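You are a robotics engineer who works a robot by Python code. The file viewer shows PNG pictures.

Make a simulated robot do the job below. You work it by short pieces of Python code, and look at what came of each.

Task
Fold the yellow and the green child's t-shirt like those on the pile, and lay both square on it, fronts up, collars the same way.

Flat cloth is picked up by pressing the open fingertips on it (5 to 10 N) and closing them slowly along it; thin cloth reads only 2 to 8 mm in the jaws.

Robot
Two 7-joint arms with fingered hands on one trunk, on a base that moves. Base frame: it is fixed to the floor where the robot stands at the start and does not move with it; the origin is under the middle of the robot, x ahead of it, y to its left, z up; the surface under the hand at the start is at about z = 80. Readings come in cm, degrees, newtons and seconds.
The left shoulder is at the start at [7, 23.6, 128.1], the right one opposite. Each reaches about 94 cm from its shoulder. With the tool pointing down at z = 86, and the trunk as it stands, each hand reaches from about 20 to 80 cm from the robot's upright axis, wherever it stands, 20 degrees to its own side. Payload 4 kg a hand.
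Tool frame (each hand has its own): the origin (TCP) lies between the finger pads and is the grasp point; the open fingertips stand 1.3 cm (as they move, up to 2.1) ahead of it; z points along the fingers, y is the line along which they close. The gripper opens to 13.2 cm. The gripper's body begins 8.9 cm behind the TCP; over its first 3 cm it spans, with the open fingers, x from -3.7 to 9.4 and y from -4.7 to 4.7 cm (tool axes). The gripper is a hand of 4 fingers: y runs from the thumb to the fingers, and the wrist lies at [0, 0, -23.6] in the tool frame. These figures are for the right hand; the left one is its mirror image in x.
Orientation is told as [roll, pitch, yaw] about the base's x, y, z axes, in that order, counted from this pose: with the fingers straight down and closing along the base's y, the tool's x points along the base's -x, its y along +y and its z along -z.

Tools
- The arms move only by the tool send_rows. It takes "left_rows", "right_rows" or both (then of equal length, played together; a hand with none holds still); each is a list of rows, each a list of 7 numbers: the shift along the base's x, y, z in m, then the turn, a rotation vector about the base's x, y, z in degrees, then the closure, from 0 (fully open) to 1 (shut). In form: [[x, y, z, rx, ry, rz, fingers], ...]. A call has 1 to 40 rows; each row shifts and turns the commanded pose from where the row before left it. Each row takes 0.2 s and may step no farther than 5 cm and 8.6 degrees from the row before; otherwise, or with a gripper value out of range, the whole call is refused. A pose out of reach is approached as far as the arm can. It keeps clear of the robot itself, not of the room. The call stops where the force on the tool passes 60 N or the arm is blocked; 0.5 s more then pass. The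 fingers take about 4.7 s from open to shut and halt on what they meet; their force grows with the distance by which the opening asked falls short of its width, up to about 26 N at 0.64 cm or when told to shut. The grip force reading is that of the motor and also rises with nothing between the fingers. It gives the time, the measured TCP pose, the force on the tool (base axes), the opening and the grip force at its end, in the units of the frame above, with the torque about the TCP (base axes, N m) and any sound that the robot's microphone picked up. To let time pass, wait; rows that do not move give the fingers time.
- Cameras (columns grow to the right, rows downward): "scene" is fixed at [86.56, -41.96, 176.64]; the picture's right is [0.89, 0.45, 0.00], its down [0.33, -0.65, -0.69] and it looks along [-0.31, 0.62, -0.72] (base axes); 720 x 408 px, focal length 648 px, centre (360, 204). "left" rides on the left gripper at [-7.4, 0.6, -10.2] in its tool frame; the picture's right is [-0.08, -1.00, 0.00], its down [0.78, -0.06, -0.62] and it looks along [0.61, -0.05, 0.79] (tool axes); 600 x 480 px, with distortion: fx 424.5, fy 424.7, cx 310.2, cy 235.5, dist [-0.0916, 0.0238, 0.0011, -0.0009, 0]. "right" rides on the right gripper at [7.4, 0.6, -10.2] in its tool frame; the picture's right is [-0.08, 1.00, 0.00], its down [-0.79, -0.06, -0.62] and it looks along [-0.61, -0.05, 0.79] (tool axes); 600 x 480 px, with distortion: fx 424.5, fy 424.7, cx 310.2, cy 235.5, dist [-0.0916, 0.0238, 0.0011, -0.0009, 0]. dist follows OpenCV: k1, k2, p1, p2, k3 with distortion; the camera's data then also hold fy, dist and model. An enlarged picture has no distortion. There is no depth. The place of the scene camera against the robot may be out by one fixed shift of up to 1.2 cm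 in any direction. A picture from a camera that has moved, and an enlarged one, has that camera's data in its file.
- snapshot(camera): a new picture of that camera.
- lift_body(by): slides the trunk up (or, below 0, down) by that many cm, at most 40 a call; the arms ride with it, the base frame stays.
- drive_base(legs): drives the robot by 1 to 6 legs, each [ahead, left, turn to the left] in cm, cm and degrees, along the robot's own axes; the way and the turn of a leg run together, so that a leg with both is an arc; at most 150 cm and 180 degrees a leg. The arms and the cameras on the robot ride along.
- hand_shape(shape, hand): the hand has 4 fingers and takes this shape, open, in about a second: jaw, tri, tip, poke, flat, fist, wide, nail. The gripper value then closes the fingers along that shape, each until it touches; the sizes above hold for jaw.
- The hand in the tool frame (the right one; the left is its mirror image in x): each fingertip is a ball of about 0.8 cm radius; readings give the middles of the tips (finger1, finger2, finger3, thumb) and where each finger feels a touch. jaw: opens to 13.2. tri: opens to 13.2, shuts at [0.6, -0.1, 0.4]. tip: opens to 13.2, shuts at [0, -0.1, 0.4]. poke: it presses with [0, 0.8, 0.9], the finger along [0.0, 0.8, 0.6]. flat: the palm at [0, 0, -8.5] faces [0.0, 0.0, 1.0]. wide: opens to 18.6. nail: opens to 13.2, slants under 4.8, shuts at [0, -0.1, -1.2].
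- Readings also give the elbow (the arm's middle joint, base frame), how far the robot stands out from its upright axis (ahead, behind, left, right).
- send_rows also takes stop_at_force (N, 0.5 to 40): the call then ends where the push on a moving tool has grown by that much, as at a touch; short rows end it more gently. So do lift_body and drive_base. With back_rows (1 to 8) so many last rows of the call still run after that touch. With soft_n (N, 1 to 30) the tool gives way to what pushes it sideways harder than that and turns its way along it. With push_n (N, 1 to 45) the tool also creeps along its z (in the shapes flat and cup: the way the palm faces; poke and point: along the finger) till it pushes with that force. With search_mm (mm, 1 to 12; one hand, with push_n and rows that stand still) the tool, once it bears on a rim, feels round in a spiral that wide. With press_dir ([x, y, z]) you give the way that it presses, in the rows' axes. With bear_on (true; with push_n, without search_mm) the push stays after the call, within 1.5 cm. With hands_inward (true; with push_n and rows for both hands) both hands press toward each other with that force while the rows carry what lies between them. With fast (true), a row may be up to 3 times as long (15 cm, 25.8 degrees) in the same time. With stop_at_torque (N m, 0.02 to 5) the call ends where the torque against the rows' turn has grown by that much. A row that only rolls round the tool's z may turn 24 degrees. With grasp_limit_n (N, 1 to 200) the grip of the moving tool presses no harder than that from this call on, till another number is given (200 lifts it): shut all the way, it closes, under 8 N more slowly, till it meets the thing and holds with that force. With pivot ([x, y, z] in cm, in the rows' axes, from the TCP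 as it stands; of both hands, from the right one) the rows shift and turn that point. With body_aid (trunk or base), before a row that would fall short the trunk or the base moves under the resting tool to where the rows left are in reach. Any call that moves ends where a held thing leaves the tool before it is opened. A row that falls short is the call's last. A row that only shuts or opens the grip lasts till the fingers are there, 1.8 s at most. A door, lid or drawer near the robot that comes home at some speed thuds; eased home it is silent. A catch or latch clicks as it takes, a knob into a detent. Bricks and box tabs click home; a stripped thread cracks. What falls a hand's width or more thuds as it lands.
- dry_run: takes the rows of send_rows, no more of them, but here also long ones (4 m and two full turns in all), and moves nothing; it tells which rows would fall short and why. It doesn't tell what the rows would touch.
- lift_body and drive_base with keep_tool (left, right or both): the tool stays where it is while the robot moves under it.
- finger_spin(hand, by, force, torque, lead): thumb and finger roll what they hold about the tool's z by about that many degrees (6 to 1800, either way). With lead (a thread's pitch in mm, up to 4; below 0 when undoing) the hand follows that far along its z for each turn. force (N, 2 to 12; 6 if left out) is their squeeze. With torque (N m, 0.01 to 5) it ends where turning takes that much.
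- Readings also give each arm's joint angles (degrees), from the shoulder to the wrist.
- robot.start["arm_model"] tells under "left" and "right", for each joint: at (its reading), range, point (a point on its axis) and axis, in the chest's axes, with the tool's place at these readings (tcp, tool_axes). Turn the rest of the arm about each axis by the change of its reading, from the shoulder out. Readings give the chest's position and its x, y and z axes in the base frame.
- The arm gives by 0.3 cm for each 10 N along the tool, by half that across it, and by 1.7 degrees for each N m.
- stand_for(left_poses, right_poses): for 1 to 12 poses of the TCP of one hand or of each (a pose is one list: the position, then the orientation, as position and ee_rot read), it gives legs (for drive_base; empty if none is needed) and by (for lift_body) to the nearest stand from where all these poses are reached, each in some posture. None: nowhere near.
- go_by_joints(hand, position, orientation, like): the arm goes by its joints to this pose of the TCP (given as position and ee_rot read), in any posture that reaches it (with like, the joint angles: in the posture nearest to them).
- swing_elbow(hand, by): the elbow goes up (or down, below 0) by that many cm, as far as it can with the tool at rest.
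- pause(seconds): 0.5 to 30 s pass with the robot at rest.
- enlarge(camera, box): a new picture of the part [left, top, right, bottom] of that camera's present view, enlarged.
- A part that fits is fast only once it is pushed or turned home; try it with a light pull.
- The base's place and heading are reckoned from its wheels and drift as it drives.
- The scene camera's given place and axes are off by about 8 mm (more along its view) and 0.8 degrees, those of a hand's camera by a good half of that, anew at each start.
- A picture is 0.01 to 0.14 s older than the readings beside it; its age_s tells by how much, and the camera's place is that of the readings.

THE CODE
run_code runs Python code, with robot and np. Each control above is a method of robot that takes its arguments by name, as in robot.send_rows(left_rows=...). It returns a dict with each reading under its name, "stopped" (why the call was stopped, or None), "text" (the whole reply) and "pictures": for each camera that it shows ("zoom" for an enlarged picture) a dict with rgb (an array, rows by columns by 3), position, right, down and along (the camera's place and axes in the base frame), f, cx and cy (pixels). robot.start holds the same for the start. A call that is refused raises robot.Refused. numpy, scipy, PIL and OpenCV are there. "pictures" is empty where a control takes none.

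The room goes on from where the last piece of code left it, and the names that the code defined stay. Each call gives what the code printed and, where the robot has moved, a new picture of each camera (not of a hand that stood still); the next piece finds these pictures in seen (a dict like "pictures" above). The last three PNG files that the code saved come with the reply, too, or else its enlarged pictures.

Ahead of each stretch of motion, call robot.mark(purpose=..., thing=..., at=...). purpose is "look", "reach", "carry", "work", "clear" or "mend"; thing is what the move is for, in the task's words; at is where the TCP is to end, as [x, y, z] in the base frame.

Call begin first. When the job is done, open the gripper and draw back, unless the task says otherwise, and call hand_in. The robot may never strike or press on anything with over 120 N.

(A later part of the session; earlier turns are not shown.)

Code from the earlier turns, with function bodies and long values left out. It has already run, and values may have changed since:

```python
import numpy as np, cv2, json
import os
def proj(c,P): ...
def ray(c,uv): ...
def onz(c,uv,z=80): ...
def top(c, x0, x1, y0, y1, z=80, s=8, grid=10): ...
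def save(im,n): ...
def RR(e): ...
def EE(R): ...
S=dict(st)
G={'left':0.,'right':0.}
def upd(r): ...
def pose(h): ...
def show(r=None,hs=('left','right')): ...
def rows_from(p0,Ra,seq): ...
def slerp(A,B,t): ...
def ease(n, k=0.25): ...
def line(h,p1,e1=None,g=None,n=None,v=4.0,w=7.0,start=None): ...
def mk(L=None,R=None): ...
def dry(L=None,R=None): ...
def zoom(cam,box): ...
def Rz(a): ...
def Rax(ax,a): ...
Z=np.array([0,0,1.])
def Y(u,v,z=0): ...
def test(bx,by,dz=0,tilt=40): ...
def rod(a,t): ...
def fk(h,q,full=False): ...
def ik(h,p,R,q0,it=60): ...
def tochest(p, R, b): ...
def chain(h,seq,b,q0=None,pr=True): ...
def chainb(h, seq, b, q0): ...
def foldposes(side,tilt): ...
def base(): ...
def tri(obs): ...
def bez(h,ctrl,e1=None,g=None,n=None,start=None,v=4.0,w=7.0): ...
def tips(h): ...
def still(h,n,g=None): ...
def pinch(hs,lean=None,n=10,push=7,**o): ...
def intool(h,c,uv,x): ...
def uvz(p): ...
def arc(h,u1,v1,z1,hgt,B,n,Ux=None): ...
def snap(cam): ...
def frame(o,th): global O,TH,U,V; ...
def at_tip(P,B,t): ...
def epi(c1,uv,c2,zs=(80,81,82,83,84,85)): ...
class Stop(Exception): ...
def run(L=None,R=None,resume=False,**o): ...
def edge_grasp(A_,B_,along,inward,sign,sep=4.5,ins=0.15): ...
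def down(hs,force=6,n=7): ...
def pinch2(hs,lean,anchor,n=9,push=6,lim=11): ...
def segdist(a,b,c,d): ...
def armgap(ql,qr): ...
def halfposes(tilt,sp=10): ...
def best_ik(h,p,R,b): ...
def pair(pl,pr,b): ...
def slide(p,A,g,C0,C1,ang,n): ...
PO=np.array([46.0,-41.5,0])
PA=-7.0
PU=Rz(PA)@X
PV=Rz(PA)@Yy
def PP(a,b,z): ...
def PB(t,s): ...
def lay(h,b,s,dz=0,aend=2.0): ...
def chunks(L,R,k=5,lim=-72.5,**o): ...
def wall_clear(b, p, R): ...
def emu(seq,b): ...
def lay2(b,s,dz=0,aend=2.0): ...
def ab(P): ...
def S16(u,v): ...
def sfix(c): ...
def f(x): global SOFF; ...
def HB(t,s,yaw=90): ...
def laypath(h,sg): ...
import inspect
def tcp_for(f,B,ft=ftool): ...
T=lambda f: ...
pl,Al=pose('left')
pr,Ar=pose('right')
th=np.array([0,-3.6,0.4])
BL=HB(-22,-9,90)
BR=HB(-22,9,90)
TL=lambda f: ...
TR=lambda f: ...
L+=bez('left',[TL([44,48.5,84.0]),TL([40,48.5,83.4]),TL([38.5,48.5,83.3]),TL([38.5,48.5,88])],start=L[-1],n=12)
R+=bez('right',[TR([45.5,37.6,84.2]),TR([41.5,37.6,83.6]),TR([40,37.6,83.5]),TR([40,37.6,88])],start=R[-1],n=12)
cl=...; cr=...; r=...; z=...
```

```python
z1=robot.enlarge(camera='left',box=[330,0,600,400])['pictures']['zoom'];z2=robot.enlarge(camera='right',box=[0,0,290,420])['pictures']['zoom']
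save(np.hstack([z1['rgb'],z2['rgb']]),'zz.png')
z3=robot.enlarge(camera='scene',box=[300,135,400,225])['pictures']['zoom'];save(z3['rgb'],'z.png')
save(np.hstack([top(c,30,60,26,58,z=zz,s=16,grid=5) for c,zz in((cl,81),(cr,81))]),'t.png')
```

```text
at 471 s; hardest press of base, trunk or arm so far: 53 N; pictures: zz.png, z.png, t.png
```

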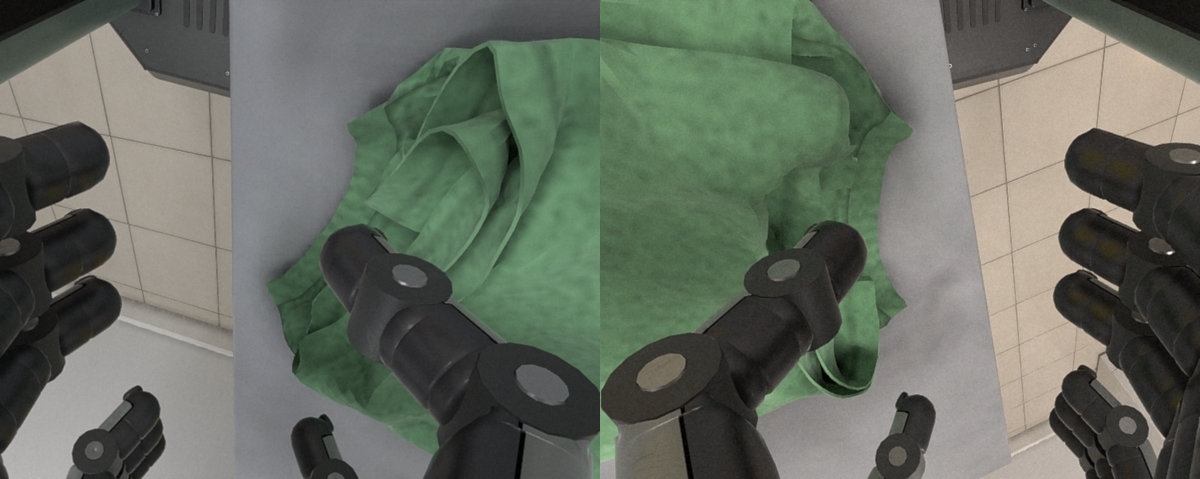

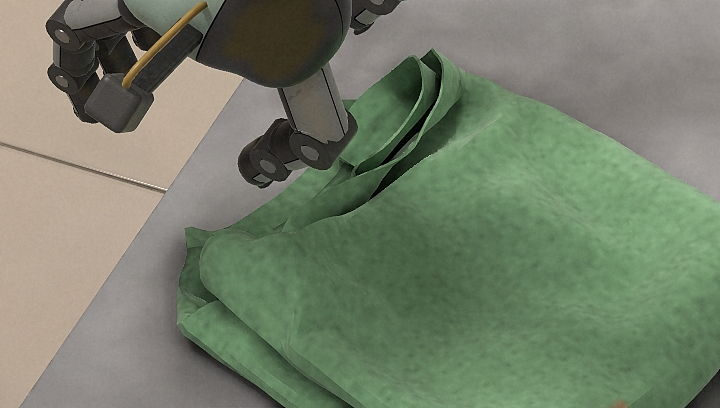

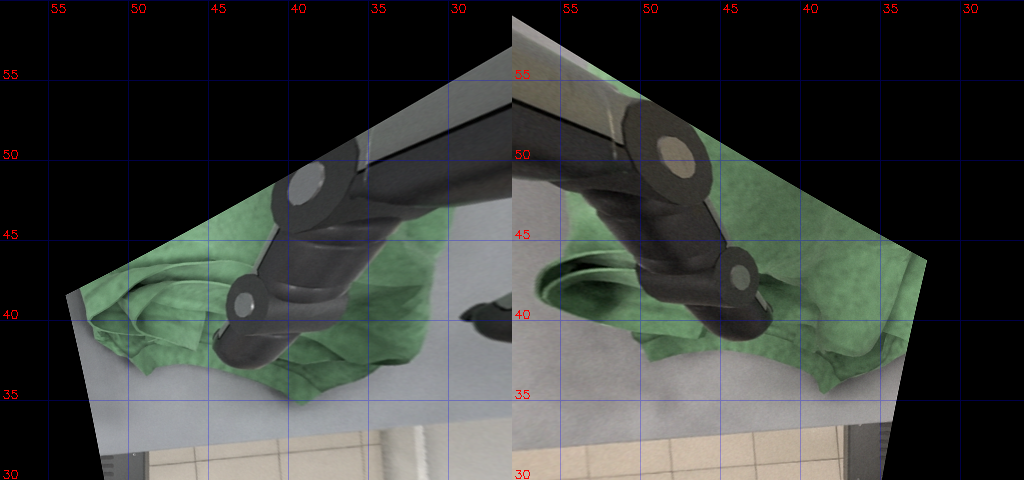

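```python
zf=sfix(z3)
print(tri([(z1,(492,42)),(zf,(433,49))]))
print(tri([(z1,(425,132)),(zf,(417,56))]))
print(tri([(z1,(366,204)),(zf,(341,160))]))
print('collar pts',tri([(z1,(268,283)),(zf,(186,228))]),tri([(z2,(312,131)),(zf,(186,228))]))
zf2=sfix(z)
for uv in[(343,303),(465,150),(470,165),(410,243),(168,200),(250,260),(385,105)]: print(uv,[onz(zf2,uv,h)[0].round(1)[:2] for h in(81,82,83,84)])
```

```text
(array([40.21, 53.22, 82.82]), [array([16.1, -3.6]), array([-7.7, -0.2])])
(array([39.86, 51.12, 84.03]), [array([32.9, -4.1]), array([-17.8,  -2.6])])
(array([38.72, 46.04, 81.07]), [array([15. , -1.1]), array([-11.9,  -3.1])])
collar pts (array([34.82, 39.1 , 80.76]), [array([ 1.4, -0.1]), array([-1.5, -0.6])]) (array([35.73, 37.86, 82.23]), [array([ 0.3, -0.6]), array([ 0.4, -0.1])])
(343, 303) [array([57.1, 29.4]), array([57.4, 28.6]), array([57.7, 27.9]), array([58. , 27.1])]
(465, 150) [array([59.3, 50.9]), array([59.6, 49.9]), array([59.9, 49. ]), array([60.2, 48. ])]
(470, 165) [array([60.5, 49.3]), array([60.8, 48.4]), array([61.1, 47.4]), array([61.3, 46.4])]
(410, 243) [array([59.4, 38.1]), array([59.7, 37.2]), array([60. , 36.4]), array([60.3, 35.6])]
(168, 200) [array([38.1, 33. ]), array([38.6, 32.2]), array([39.1, 31.5]), array([39.6, 30.7])]
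(250, 260) [array([47.9, 30.1]), array([48.3, 29.3]), array([48.7, 28.6]), array([49.2, 27.8])]
(385, 105) [array([50.3, 53.1]), array([50.7, 52.1]), array([51.1, 51.1]), array([51.5, 50.1])]
at 471 s; hardest press of base, trunk or arm so far: 53 N; pictures: none, as the robot has not moved
```

```python
BL=HB(-18,-9,80);TL=lambda f:tcp_for(f,BL,th)
L=bez('left',[TL([42,49.3,90.5]),TL([45.5,49.2,88]),TL([45.0,49.3,85.3])],BL,n=10)
R=bez('right',[[45,37,91],[50.5,36.5,89],[50.5,36.5,83.9]],HB(0,4,80),n=10)
r=dry(L,R);print(pair(L[-1][:2],R[-1][:2],base())[:3])
if 'every row' in r['text']:
    robot.mark(purpose='mend',thing='green t-shirt: flatten the standing hem corner',at=list(TL([37,50.7,83.3])))
    r=run(L,R,resume=True);down(['right'],4,10);print(tips('left'),tips('right'))
    cl=snap('left');z=robot.enlarge(camera='scene',box=[290,120,500,300])['pictures']['zoom'];save(z['rgb'],'z.png')
    im=top(cl,30,60,34,60,z=84.3,s=20,grid=5)
    for t in tips('left'): cv2.circle(im,(int((60-t[1])*20),int((60-t[0])*20)),4,(255,255,0),-1)
    save(im,'t.png')
```

```text
every row is in reach
left fingertips at the last pose, as now bent (base frame): [[38.4, 52.8, 86.8], [38.2, 50.5, 87.2], [37.9, 48.3, 87.6], [45.1, 49.3, 85.3]]
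right fingertips at the last pose, as now bent (base frame): [[46.7, 34.9, 83.3], [47.0, 37.2, 83.4], [47.5, 39.4, 83.6], [54.2, 35.9, 83.4]]
(22, 22, 18)
right z 83.04 F [0.2, 0.1, 1.5] cop y 2.4 cop x 1.79
[[38.38 52.83 86.79]
 [38.19 50.48 87.24]
 [37.9  48.25 87.56]
 [45.1  49.36 85.29]] [[46.65 34.96 82.48]
 [46.86 37.21 82.58]
 [47.27 39.37 82.8 ]
 [54.06 35.97 82.63]]
at 476 s; hardest press of base, trunk or arm so far: 53 N; pictures: scene, right, left, z.png, t.png
```

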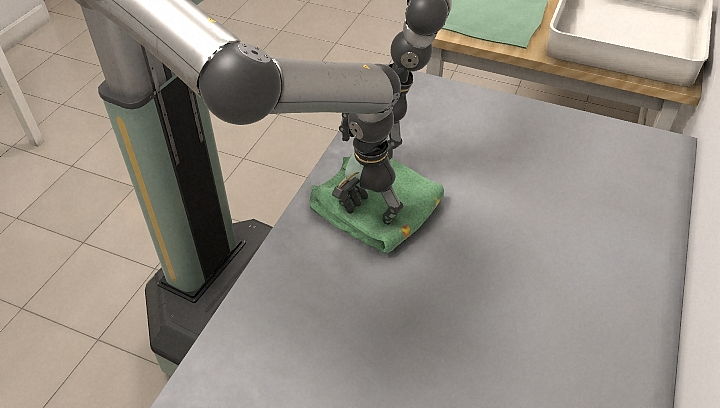

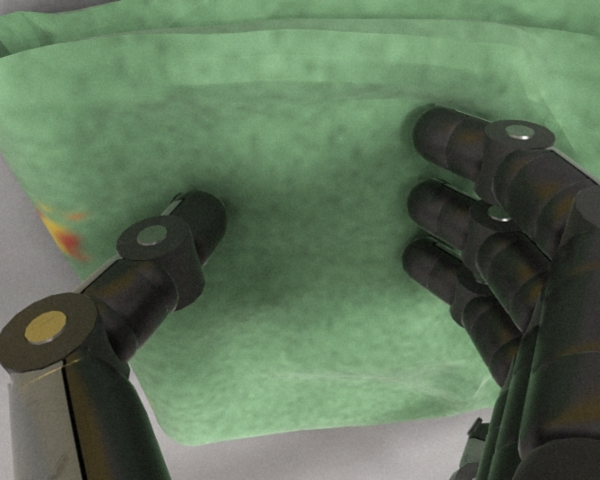

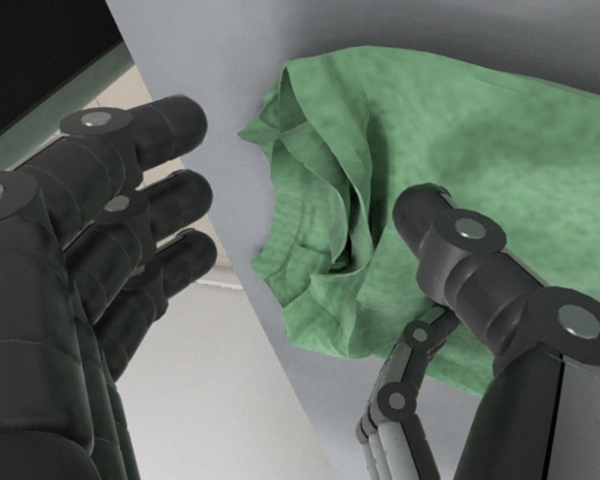

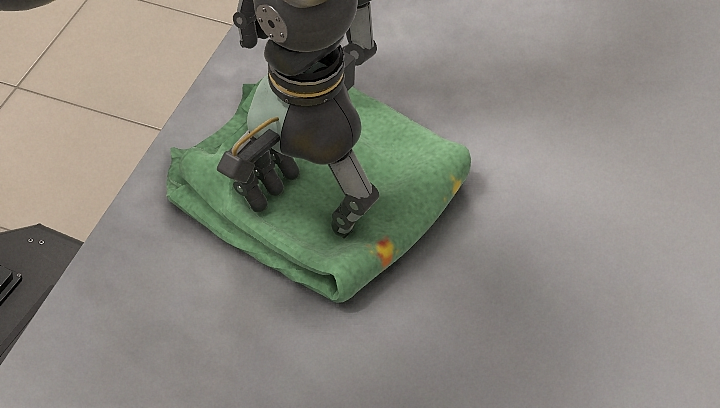

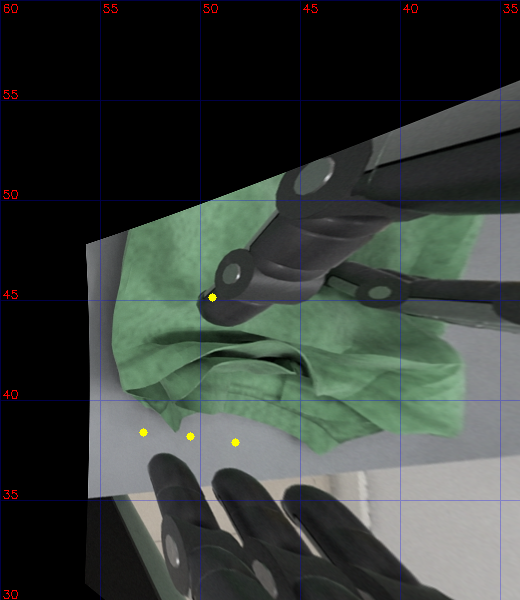

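```python
pr,Ar=pose('right')
R=line('right',pr-[0,0,0.3],n=3)
L=line('left',TL([44.9,49.2,83.8]),n=3)
L+=bez('left',[TL([40,50,83.5]),TL([36.8,50.5,83.0]),TL([35.0,50.8,82.8]),TL([35.5,50.7,88])],start=L[-1],n=13)
r=run(L,R,resume=True);show(r)
cl=snap('left');z=robot.enlarge(camera='scene',box=[290,120,500,300])['pictures']['zoom'];save(z['rgb'],'z.png')
```

```text
left p [32.19, 51.45, 89.35] e [16.6, 11.4, 83.3] F [-0.3, 0.2, -0.1] w 5.47 gf 0.1 q [75.4, 35.2, -107.0, 121.9, -66.8, -4.9, -15.0] elb [40.01, 83.22, 127.11]
right p [50.47, 36.49, 82.77] e [1.1, -3.7, 79.9] F [0.3, 0.0, 2.5] w 5.47 gf 0.0 q [78.5, 18.4, -114.2, 91.9, -58.8, -10.5, -7.7] elb [44.01, 10.3, 127.49]
t 479.8 base [4.07, 41.97, 0.2] chest [4.52, 42.14, 135.52]
at 480 s; hardest press of base, trunk or arm so far: 53 N; pictures: scene, left, z.png
```

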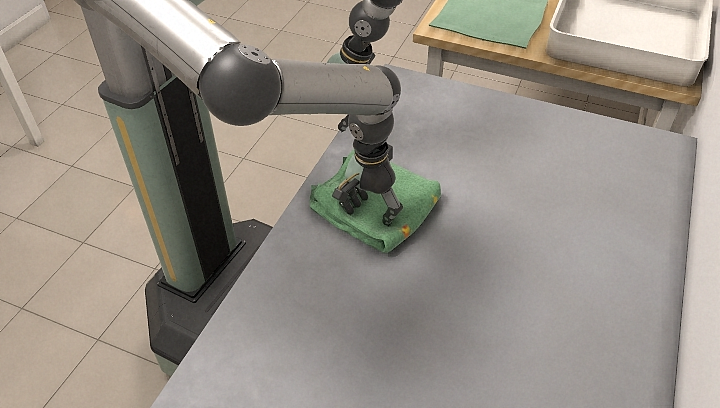

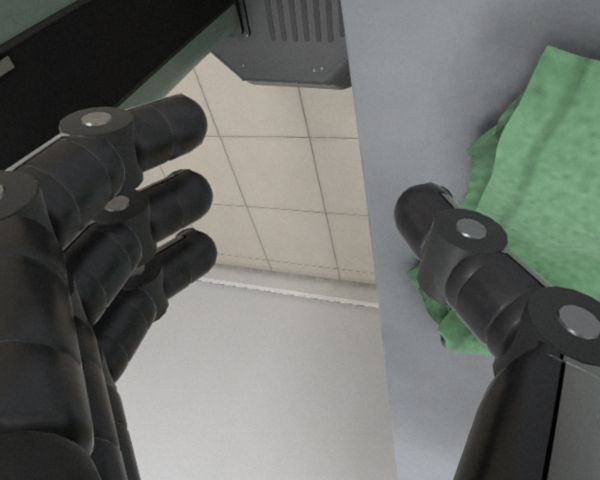

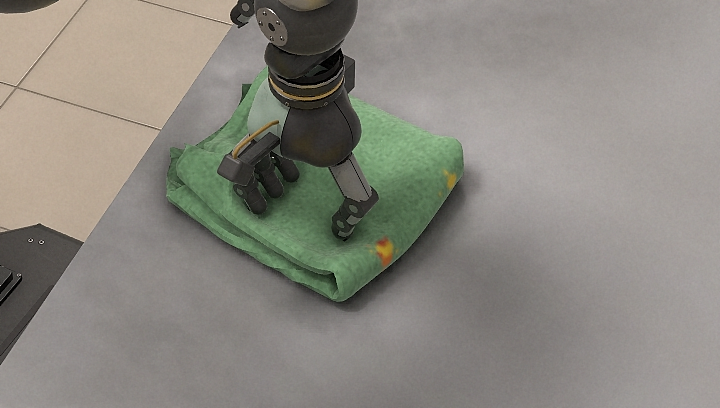

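```python
pl,Al=pose('left');pr,Ar=pose('right')
GA=-7.0
BLg=Rz(GA)@HB(-5,-3.5,90);BRg=Rz(GA)@HB(-5,3.5,90)
L=bez('left',[[44,50,93],[57.8,46.3,88.8]],BLg,g=0.72,n=11)
R=bez('right',[pr+[0,0,7],[57.0,32.8,88.8]],BRg,g=0.72,n=11)
r=dry(L,R)
if 'every row' in r['text']:
    robot.mark(purpose='reach',thing='folded green t-shirt, fold end',at=[57.3,32.8,82])
    r=run(L,R,resume=True);show(r)
    cl=snap('left');cr=snap('right');z=robot.enlarge(camera='scene',box=[290,120,500,300])['pictures']['zoom'];save(z['rgb'],'z.png')
    a=top(cl,40,68,24,56,z=82,s=17,grid=5);b=top(cr,40,68,24,56,z=82,s=17,grid=5)
    for t in tips('left'): cv2.circle(a,(int((56-t[1])*17),int((68-t[0])*17)),4,(255,255,0),-1)
    for t in tips('right'): cv2.circle(b,(int((56-t[1])*17),int((68-t[0])*17)),4,(255,255,0),-1)
    save(np.hstack([a,b]),'t.png');save(top(sfix(z),32,76,22,62,z=82.5,s=16,grid=5),'t2.png')
```

```text
every row is in reach
left fingertips at the last pose, as now bent (base frame): [[54.5, 48.9, 88.5], [54.4, 46.6, 88.6], [54.1, 44.3, 88.7], [61.5, 45.7, 88.1]]
right fingertips at the last pose, as now bent (base frame): [[53.1, 31.0, 88.4], [53.4, 33.3, 88.5], [53.7, 35.6, 88.7], [60.6, 32.4, 88.0]]
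left p [57.86, 46.23, 88.83] e [5.3, 3.3, 82.9] F [-0.3, 0.3, 0.0] w 3.64 gf 0.0 q [82.8, 11.1, -107.8, 73.2, -69.7, 4.7, -34.4] elb [45.31, 69.4, 130.31]
right p [56.94, 32.8, 88.74] e [4.9, -3.6, 82.3] F [0.1, 0.2, 0.4] w 3.88 gf 0.0 q [85.2, 20.7, -111.6, 83.6, -64.5, 3.7, -19.1] elb [44.38, 9.0, 131.68]
t 482.6 base [4.07, 41.97, 0.2] chest [4.67, 42.06, 135.55]
at 483 s; hardest press of base, trunk or arm so far: 53 N; pictures: scene, right, left, z.png, t.png, t2.png
```

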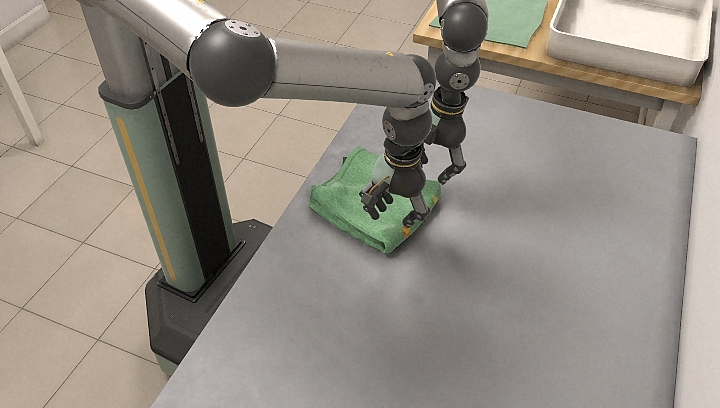

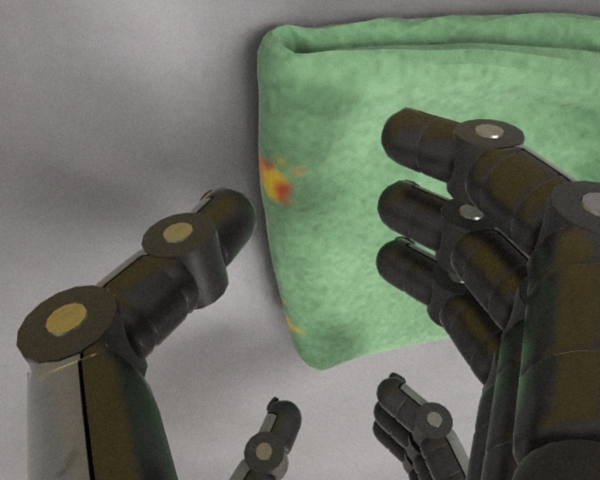

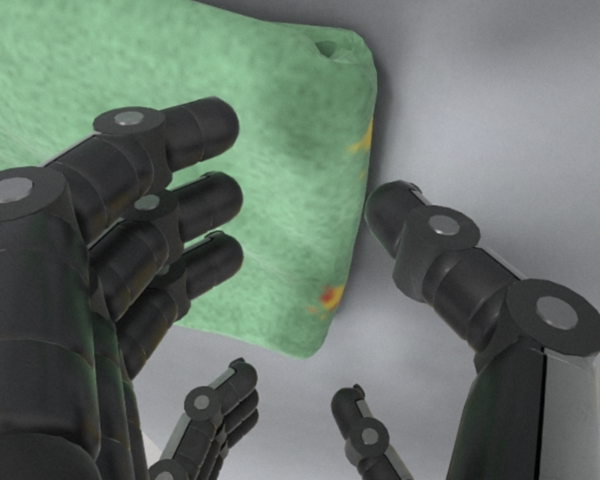

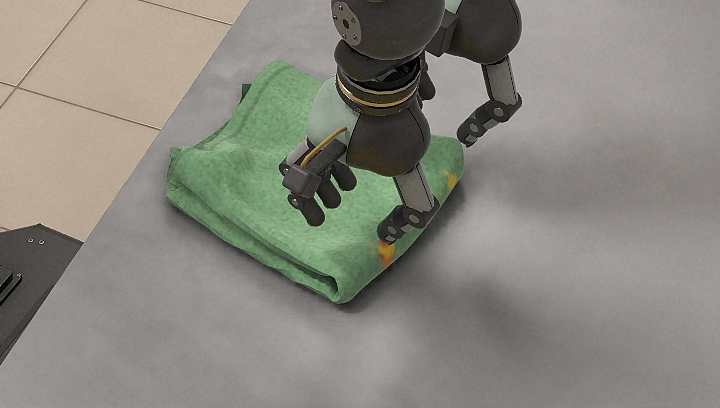

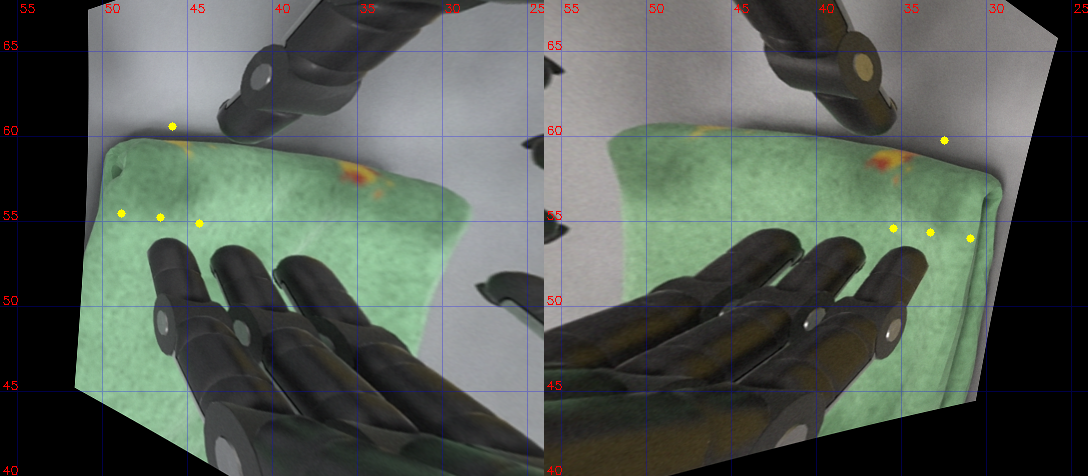

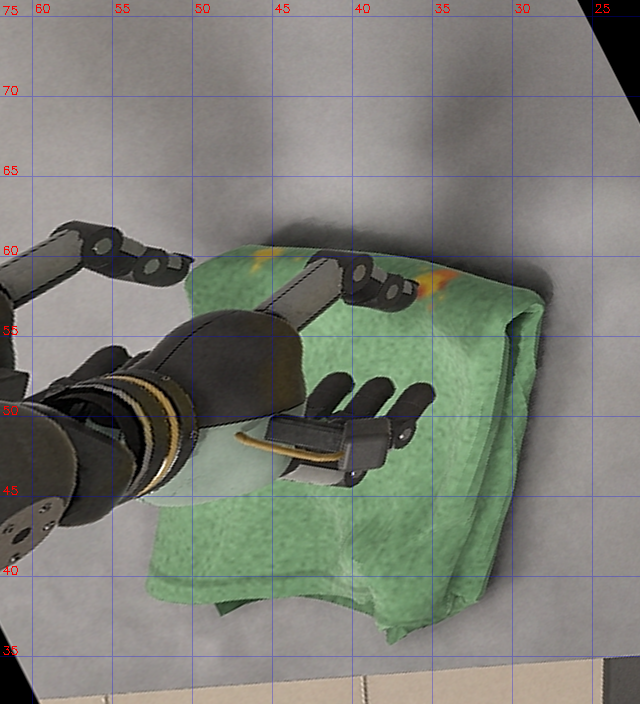

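```python
BLg=Rz(-5)@HB(-8,-3.5,90);BRg=Rz(-10)@HB(-8,3.5,90)
L=line('left',[58.4,46.3,82.6],BLg,g=0.72,n=7);R=line('right',[57.1,32.8,82.8],BRg,g=0.72,n=7)
run(L,R);down(['left','right'],6,10);print(tips('left'),tips('right'))
z=robot.enlarge(camera='scene',box=[340,160,470,270])['pictures']['zoom'];save(z['rgb'],'z.png')
```

```text
left z 81.7 F [0.5, 0.5, 5.7] cop y 1.35 cop x 0.63
right z 81.92 F [0.1, 0.0, 4.4] cop y 1.89 cop x 0.98
[[56.01 48.77 81.48]
 [55.77 46.46 81.57]
 [55.56 44.18 81.54]
 [61.12 45.97 80.93]] [[54.13 31.06 81.68]
 [54.55 33.23 81.67]
 [54.88 35.54 81.99]
 [59.93 32.33 81.23]]
at 487 s; hardest press of base, trunk or arm so far: 53 N; pictures: scene, right, left, z.png
```

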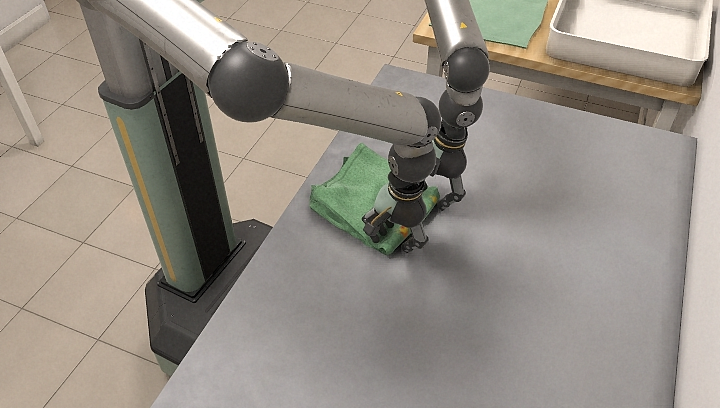

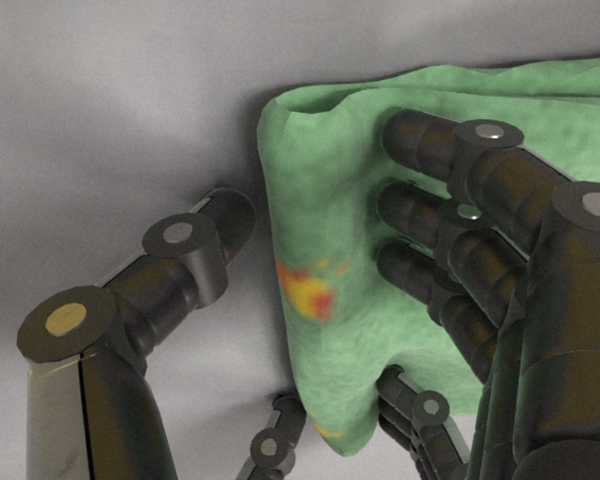

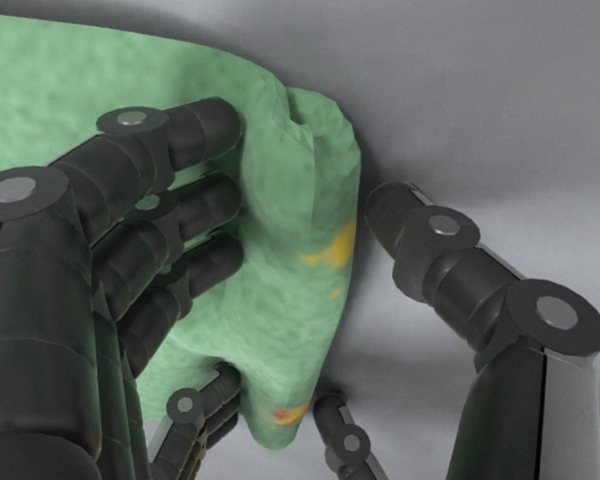

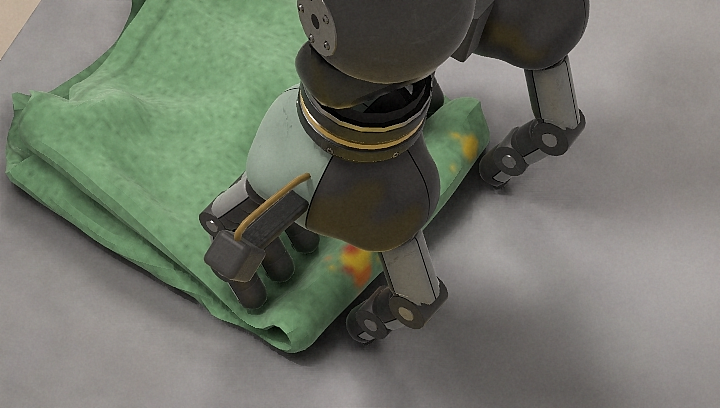

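```python
pinch2(['left','right'],{'left':-1.6,'right':-2.2},{'left':1.2,'right':1.25},lim=14)
z=robot.enlarge(camera='scene',box=[300,140,470,270])['pictures']['zoom'];save(z['rgb'],'z.png')
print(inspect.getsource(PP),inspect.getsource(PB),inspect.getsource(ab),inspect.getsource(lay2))
```

```text
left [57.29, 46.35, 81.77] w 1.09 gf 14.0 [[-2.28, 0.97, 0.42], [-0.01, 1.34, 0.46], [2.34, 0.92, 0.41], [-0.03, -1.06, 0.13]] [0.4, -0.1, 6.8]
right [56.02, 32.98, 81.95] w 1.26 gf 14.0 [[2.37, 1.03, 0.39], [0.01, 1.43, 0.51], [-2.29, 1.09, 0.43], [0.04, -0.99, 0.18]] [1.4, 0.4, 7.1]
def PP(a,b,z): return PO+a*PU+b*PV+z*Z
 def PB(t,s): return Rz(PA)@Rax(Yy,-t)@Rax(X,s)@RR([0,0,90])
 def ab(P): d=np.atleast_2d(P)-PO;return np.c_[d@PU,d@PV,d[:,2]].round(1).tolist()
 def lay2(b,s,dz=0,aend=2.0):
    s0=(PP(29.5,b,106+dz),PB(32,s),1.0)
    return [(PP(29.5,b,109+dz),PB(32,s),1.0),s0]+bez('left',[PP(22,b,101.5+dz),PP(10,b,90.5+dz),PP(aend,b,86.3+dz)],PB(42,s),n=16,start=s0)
at 490 s; hardest press of base, trunk or arm so far: 53 N; pictures: scene, right, left, z.png
```

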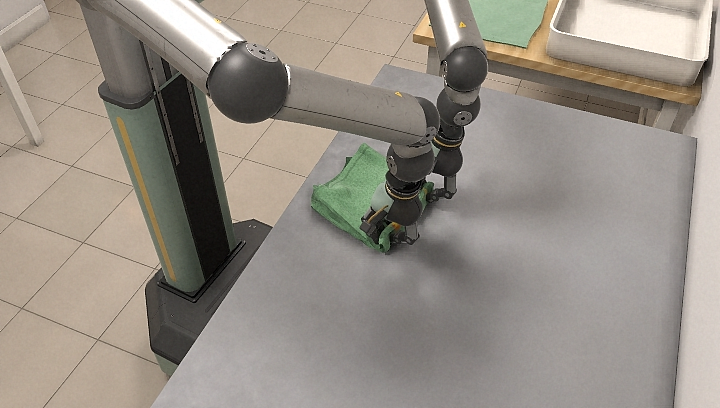

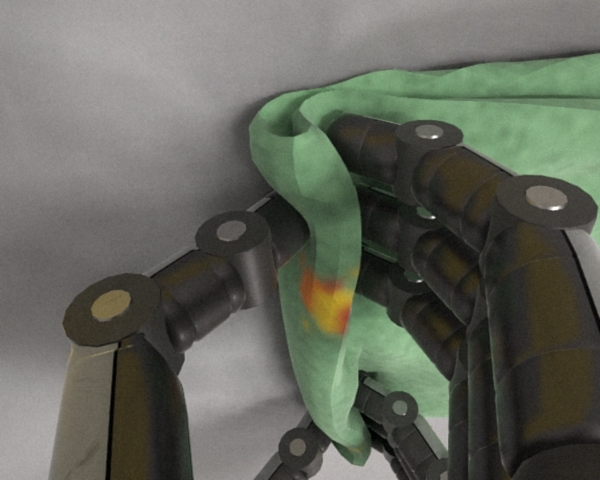

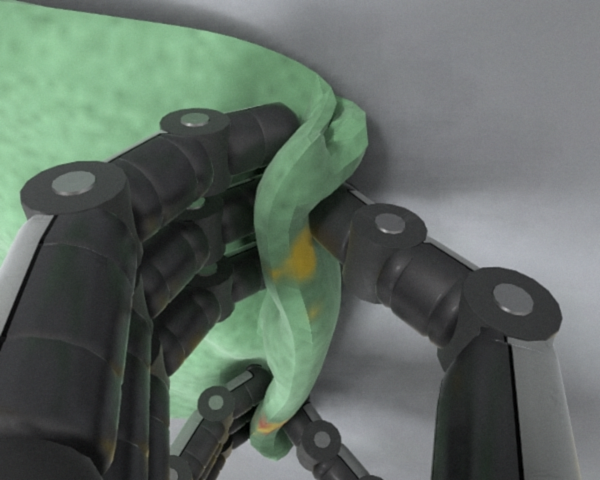

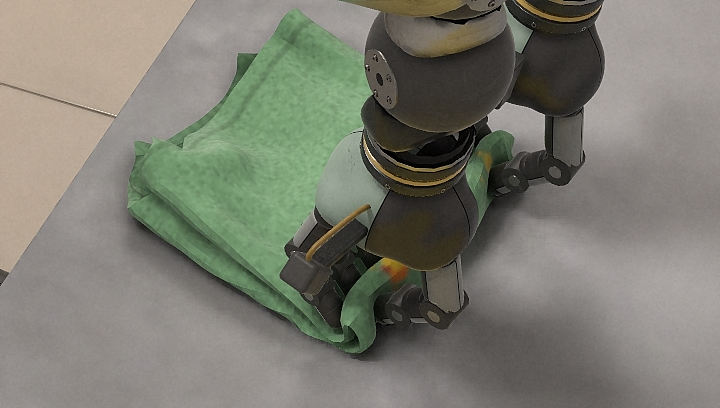

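```python
bp=(8,-8,-25,135.5)
for a,zz,t in((8,112.5,22),(14,112.5,22),(20,112.5,22),(29.5,110,32),(20,99.5,36),(10,93,40),(1.6,88.8,42),(-2.5,93,42)):
    pl_=(PP(a,6.7,zz),PB(t,-3.5));pr_=(PP(a,-6.7,zz),PB(t,3.5))
    print(a,zz,t,pair(pl_,pr_,bp)[:3],wall_clear(bp,*pr_))
print(PO,PA)
for nm in('La','Lb','Lq','L3'):
    v=globals()[nm]
    try: print(nm,ab(v[0][0]),ab(v[-1][0]),len(v))
    except Exception as e: print(nm,e)
```

```text
8 112.5 22 (17, 20, 16) 6.4
14 112.5 22 (16, 22, 16) 8.2
20 112.5 22 (15, 23, 16) 10.9
29.5 110 32 (16, 33, 16) 13.8
20 99.5 36 (14, 43, 16) 8.2
10 93 40 (7, 36, 16) 5.9
1.6 88.8 42 (16, 27, 16) 5.4
-2.5 93 42 (-1, 17, -1) 4.8
[ 46.  -41.5   0. ] -7.0
La [[24.2, 3.3, 108.8]] [[29.5, 6.9, 107.5]] 7
Lb [[29.3, 7.3, 106.7]] [[4.2, 6.9, 87.4]] 17
Lq [[29.5, 6.9, 109.0]] [[2.0, 6.9, 86.3]] 18
L3 [[-2.3, 7.0, 90.2]] [[10.0, 17.0, 99.0]] 12
at 490 s; hardest press of base, trunk or arm so far: 53 N; pictures: none, as the robot has not moved
```

```python
cL,cR=[emu([(PP(14,s*6.7,112.5),PB(22,-s*3.5),1.0)],bp)[0] for s in(1,-1)]
print(cL[0],cR[0])
pl,Al=pose('left');pr,Ar=pose('right')
m0=(pl+pr)/2;m1=(cL[0]+cR[0])/2;d0=(pl-pr)/2;d1=(cL[0]-cR[0])/2
C=np.array([m0,m0+[-2,0.3,12],m0+[-8,1,31],m1]);ts=np.linspace(0,1,300);Pb=np.array([(1-t)**3*C[0]+3*t*(1-t)**2*C[1]+3*t*t*(1-t)*C[2]+t**3*C[3] for t in ts])
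sl=np.r_[0,np.cumsum(np.linalg.norm(np.diff(Pb,axis=0),axis=1))]
L=[];R=[]
for t in ease(24):
    m=np.array([np.interp(t*sl[-1],sl,Pb[:,k]) for k in range(3)]);w=np.clip((t-0.45)/0.55,0,1);w=w*w*(3-2*w)
    dd=d0+(d1-d0)*w;dd*=(np.linalg.norm(d0)*(1-w)+np.linalg.norm(d1)*w)/np.linalg.norm(dd)
    for out,sg,A0,A1 in((L,1,Al,cL[1]),(R,-1,Ar,cR[1])):
        Amid=slerp(A0,Rz(-25)@A1,t);out.append((m+sg*dd,Rz(25*w)@Amid,1.0))
r=dry(L,R)
if 'every row' in r['text']:
    robot.mark(purpose='carry',thing='folded green t-shirt, to the pile',at=list(PP(1.6,-6.7,88.8)))
    r=run(L,R,resume=True);show(r)
    el=np.array(S['right_elbow']);b=base();e2=Rz(bp[2]-b[2])@(el-[b[0],b[1],0])+[bp[0],bp[1],0];print('elbow at stand',e2)
    z=robot.enlarge(camera='scene',box=[330,40,600,300])['pictures']['zoom'];save(z['rgb'],'z.png')
```

```text
[ 63.92  38.58 112.5 ] [ 68.11  25.85 112.5 ]
every row is in reach
left fingertips at the last pose, as now bent (base frame): [[62.5, 40.5, 111.4], [62.9, 38.2, 111.4], [63.8, 36.1, 111.7], [64.8, 38.9, 112.6]]
right fingertips at the last pose, as now bent (base frame): [[67.9, 23.5, 111.3], [66.9, 25.5, 111.2], [66.4, 27.8, 111.6], [68.9, 26.2, 112.5]]
left p [63.87, 38.53, 112.31] e [-22.1, 3.1, 106.4] F [0.0, -0.4, -0.1] w 0.99 gf 14.5 q [116.8, -0.7, -114.3, 88.8, -69.0, 5.0, 15.6] elb [42.6, 62.4, 150.11]
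right p [68.02, 25.87, 112.24] e [-22.0, -3.0, 109.5] F [0.6, -0.3, 0.8] w 0.75 gf 13.9 q [111.7, 38.1, -111.1, 98.9, -61.4, 3.0, -46.8] elb [38.61, -0.59, 145.4]
t 496.3 base [4.07, 41.97, 0.2] chest [4.62, 41.93, 135.6]
elbow at stand [ 21.13 -61.22 145.4 ]
at 496 s; hardest press of base, trunk or arm so far: 53 N; pictures: scene, right, left, z.png
```

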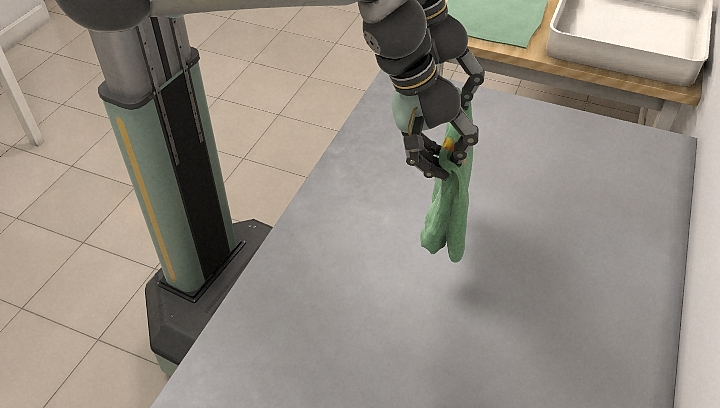

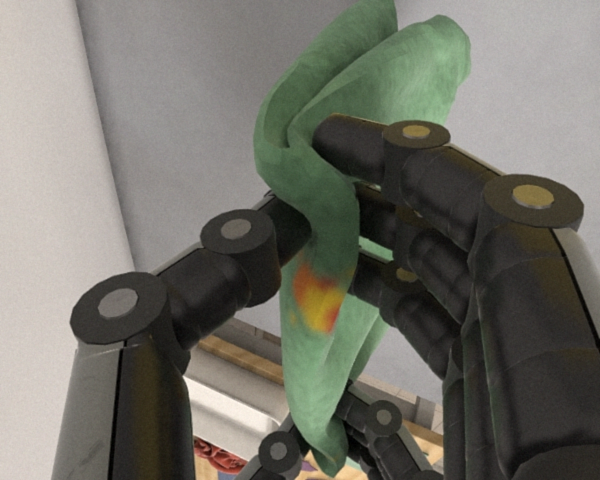

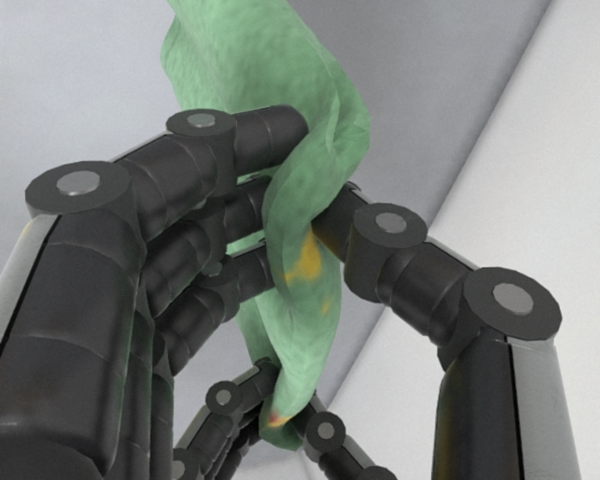

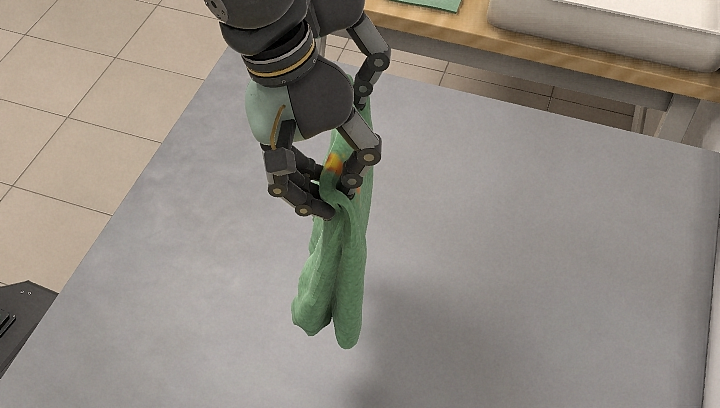

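```python
b=base();dxy=Rz(-b[2])@np.array([bp[0]-b[0],bp[1]-b[1],0]);thd=bp[2]-b[2];t_=np.radians(thd)
Vm=np.array([[np.sin(t_)/t_,-(1-np.cos(t_))/t_],[(1-np.cos(t_))/t_,np.sin(t_)/t_]]);leg=np.linalg.solve(Vm,dxy[:2]);print(leg,thd)
r=upd(robot.drive_base(legs=[[float(leg[0]),float(leg[1]),float(thd)]]));show(r)
print(ab(pose('left')[0]),ab(pose('right')[0]))
cl=snap('left');cr=snap('right')
def ptop(c,z,a0=-8,a1=40,b0=-22,b1=22,s=12):
    W=int((b1-b0)*s);H=int((a1-a0)*s);u,v=np.meshgrid(np.arange(W),np.arange(H))
    P=PO+(a1-v.ravel()/s)[:,None]*PU+(b1-u.ravel()/s)[:,None]*PV+z*Z
    q=np.nan_to_num(proj(c,P),nan=-100).reshape(H,W,2).astype(np.float32)
    im=cv2.remap(np.ascontiguousarray(c['rgb']).astype(np.uint8),q[...,0],q[...,1],cv2.INTER_CUBIC);o=im.copy()
    for a in range(-10,60,5): cv2.line(o,(0,int((a1-a)*s)),(W,int((a1-a)*s)),(0,0,255),1)
    for b_ in range(-30,35,5): cv2.line(o,(int((b1-b_)*s),0),(int((b1-b_)*s),H),(0,0,255),1)
    im=cv2.addWeighted(im,.72,o,.28,0)
    for a in range(-10,60,5): cv2.putText(im,str(a),(2,int((a1-a)*s)-2),0,.4,(255,0,0),1)
    for b_ in range(-30,35,5): cv2.putText(im,str(b_),(int((b1-b_)*s)+2,12),0,.4,(255,0,0),1)
    return im
save(np.hstack([ptop(cl,85),ptop(cr,85)]),'t.png')
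```

```text
[ 14.69 -48.35] -25.2
left p [60.2, -36.99, 112.28] e [-22.0, 3.2, 81.3] F [-0.4, -0.6, -0.2] w 0.99 gf 13.8 q [116.7, -0.7, -114.3, 88.8, -69.1, 5.0, 16.1] elb [51.41, -6.29, 150.1]
right p [58.47, -50.29, 112.17] e [-22.0, -3.2, 83.9] F [0.7, -0.3, 0.9] w 0.75 gf 14.1 q [111.6, 38.3, -111.1, 98.9, -61.3, 3.0, -47.0] elb [20.52, -61.41, 145.3]
t 500.1 base [7.76, -7.94, -25.6] chest [8.25, -8.42, 135.59]
[[13.5, 6.2, 112.3]] [[13.4, -7.2, 112.2]]
at 500 s; hardest press of base, trunk or arm so far: 53 N; pictures: scene, right, left, t.png
```

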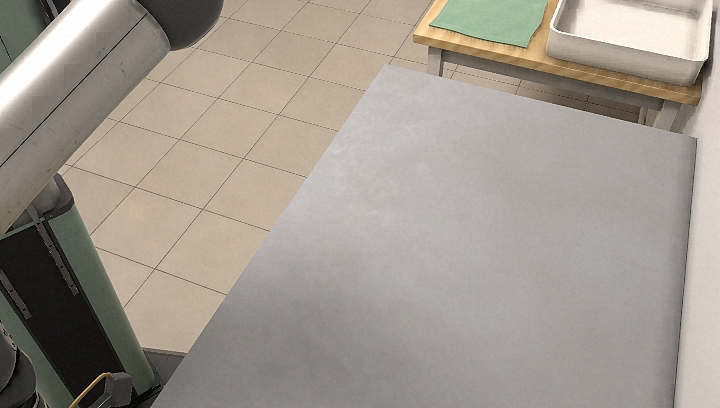

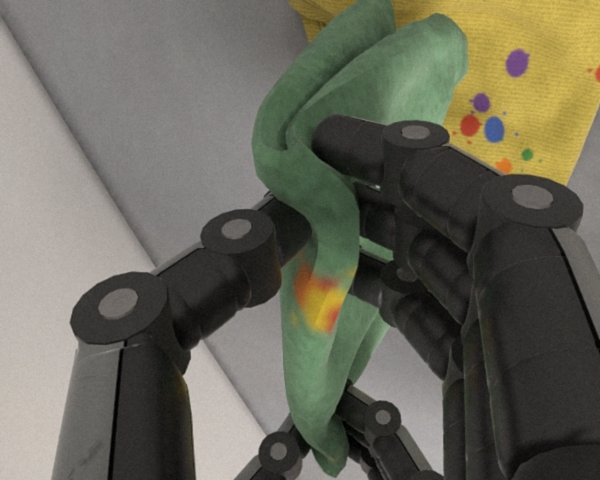

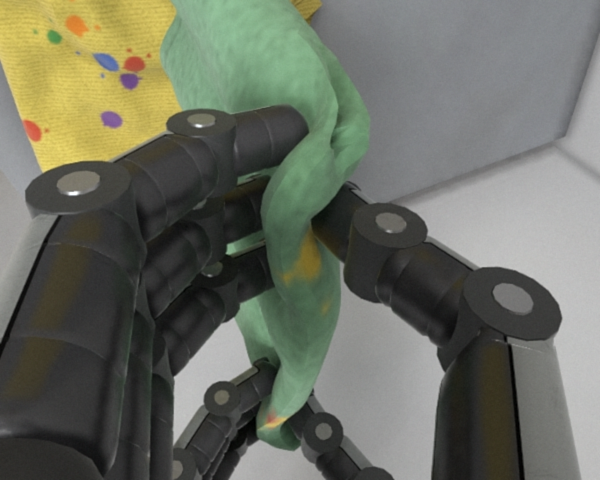

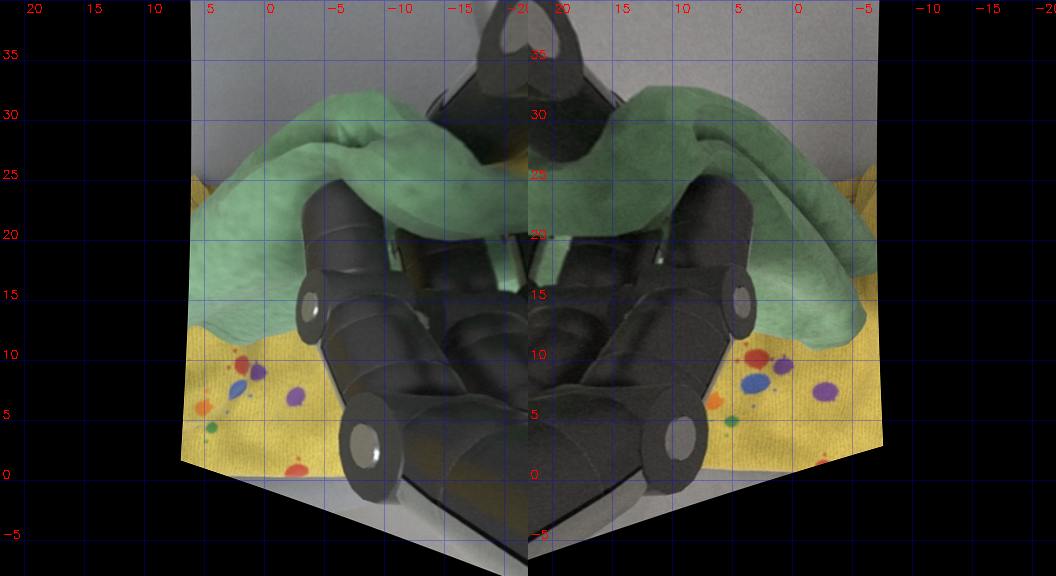

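```python
for nm,ul,ur in(('purple',(111,119),(517,62)),('red',(134,64),(470,125)),('blue',(106,62),(494,129)),('green',(55,37),(527,154)),('orange',(77,25),(504,165))):
    P,e=tri([(cl,ul),(cr,ur)]);print(nm,ab(P),e)
for zz in(85,86):
    print(zz,'collar',ab(onz(cl,(321,5),zz)),ab(onz(cr,(290,2),zz)),'fold L',ab(onz(cl,[(2,65),(37,167)],zz)),'fold R',ab(onz(cr,[(598,108),(567,183)],zz)))
for nm in('cl0','cr0','cP','cP2','cL2','cL3','cU','zR0','zR1','zL','zR','zL2'):
    c=globals().get(nm)
    if isinstance(c,dict) and 'position' in c: print(nm,ab(np.array(c['position'])),np.round(c['along'],2))
print([f for f in os.listdir('.') if f.endswith('png')])
```

```text
purple [[7.1, -2.8, 84.8]] [array([ 2.6, -0.3]), array([2.9, 0.4])]
red [[9.8, 2.2, 86.3]] [array([ 3.3, -0.2]), array([3. , 0.4])]
blue [[7.8, 2.5, 86.1]] [array([ 3.5, -0.3]), array([3.1, 0.5])]
green [[4.8, 4.5, 85.9]] [array([ 3.5, -0.3]), array([2.8, 0.6])]
orange [[6.5, 5.4, 86.7]] [array([ 3.2, -0.2]), array([2.5, 0.5])]
85 collar [[25.4, 5.7, 85.0]] [[26.2, -6.8, 85.0]] fold L [[0.4, 2.6, 85.0], [0.1, -6.1, 85.0]] fold R [[0.7, 0.2, 85.0], [1.0, 7.3, 85.0]]
86 collar [[25.0, 5.9, 86.0]] [[25.7, -7.1, 86.0]] fold L [[0.6, 3.0, 86.0], [0.3, -5.6, 86.0]] fold R [[0.9, -0.3, 86.0], [1.2, 6.7, 86.0]]
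cl0 [[1.0, 106.2, 108.7]] [ 0.26 -0.61 -0.75]
cr0 [[19.6, 70.3, 113.1]] [-0.16  0.59 -0.79]
cP [[1.8, 33.1, 130.2]] [ 0.17 -0.6  -0.78]
cP2 [[2.0, 16.6, 117.2]] [ 0.26  0.1  -0.96]
cL2 [[13.4, 84.1, 129.5]] [-0.62 -0.05 -0.78]
cL3 [[-4.8, 75.0, 109.1]] [ 0.3  -0.54 -0.79]
cU [[-20.7, 13.9, 110.2]] [ 0.27  0.1  -0.96]
zR0 [[19.6, 70.3, 113.1]] [-0.16  0.59 -0.79]
zL [[9.5, 126.7, 109.1]] [-0.16 -0.59 -0.79]
zR [[-2.4, 83.4, 105.2]] [ 0.1   0.61 -0.79]
zL2 [[9.5, 126.7, 109.1]] [-0.16 -0.59 -0.79]
['r.png', 't.png', 'zz.png', 's.png', 't3.png', 'z3.png', 'z1.png', 'l.png', 'z.png', 't2.png', 'z2.png', 't1.png']
at 500 s; hardest press of base, trunk or arm so far: 53 N; pictures: none, as the robot has not moved
```

```python
bc=-0.6
def laygreen(h,s):
    b_=bc+s*6.7
    a=bez(h,[PP(24,b_,113.5),PP(29.5,b_,112.5),PP(28.6,b_,109.3)],PB(30,-s*3.5),n=10)
    return a,bez(h,[PP(27.0,b_,106.0),PP(14,b_,96.6),PP(1.5,b_,88.8)],PB(41,-s*3.5),n=20,start=a[-1])
La,Lb=laygreen('left',1);Ra,Rb=laygreen('right',-1)
dry(La+Lb,Ra+Rb)
print([wall_clear(base(),*Rb[i][:2]) for i in(5,12,19)])
z1=robot.enlarge(camera='left',box=[120,0,400,230])['pictures']['zoom'];z2=robot.enlarge(camera='right',box=[230,0,510,230])['pictures']['zoom']
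save(np.hstack([z1['rgb'],z2['rgb']]),'zz.png')
```

```text
every row is in reach
left fingertips at the last pose, as now bent (base frame): [[48.2, -33.3, 87.9], [47.6, -35.6, 87.6], [47.5, -37.8, 88.0], [49.1, -35.7, 89.4]]
right fingertips at the last pose, as now bent (base frame): [[46.2, -51.1, 87.9], [46.0, -48.8, 87.5], [46.4, -46.5, 88.0], [47.4, -49.0, 89.2]]
[np.float64(9.5), np.float64(6.1), np.float64(5.5)]
at 501 s; hardest press of base, trunk or arm so far: 53 N; pictures: scene, zz.png
```

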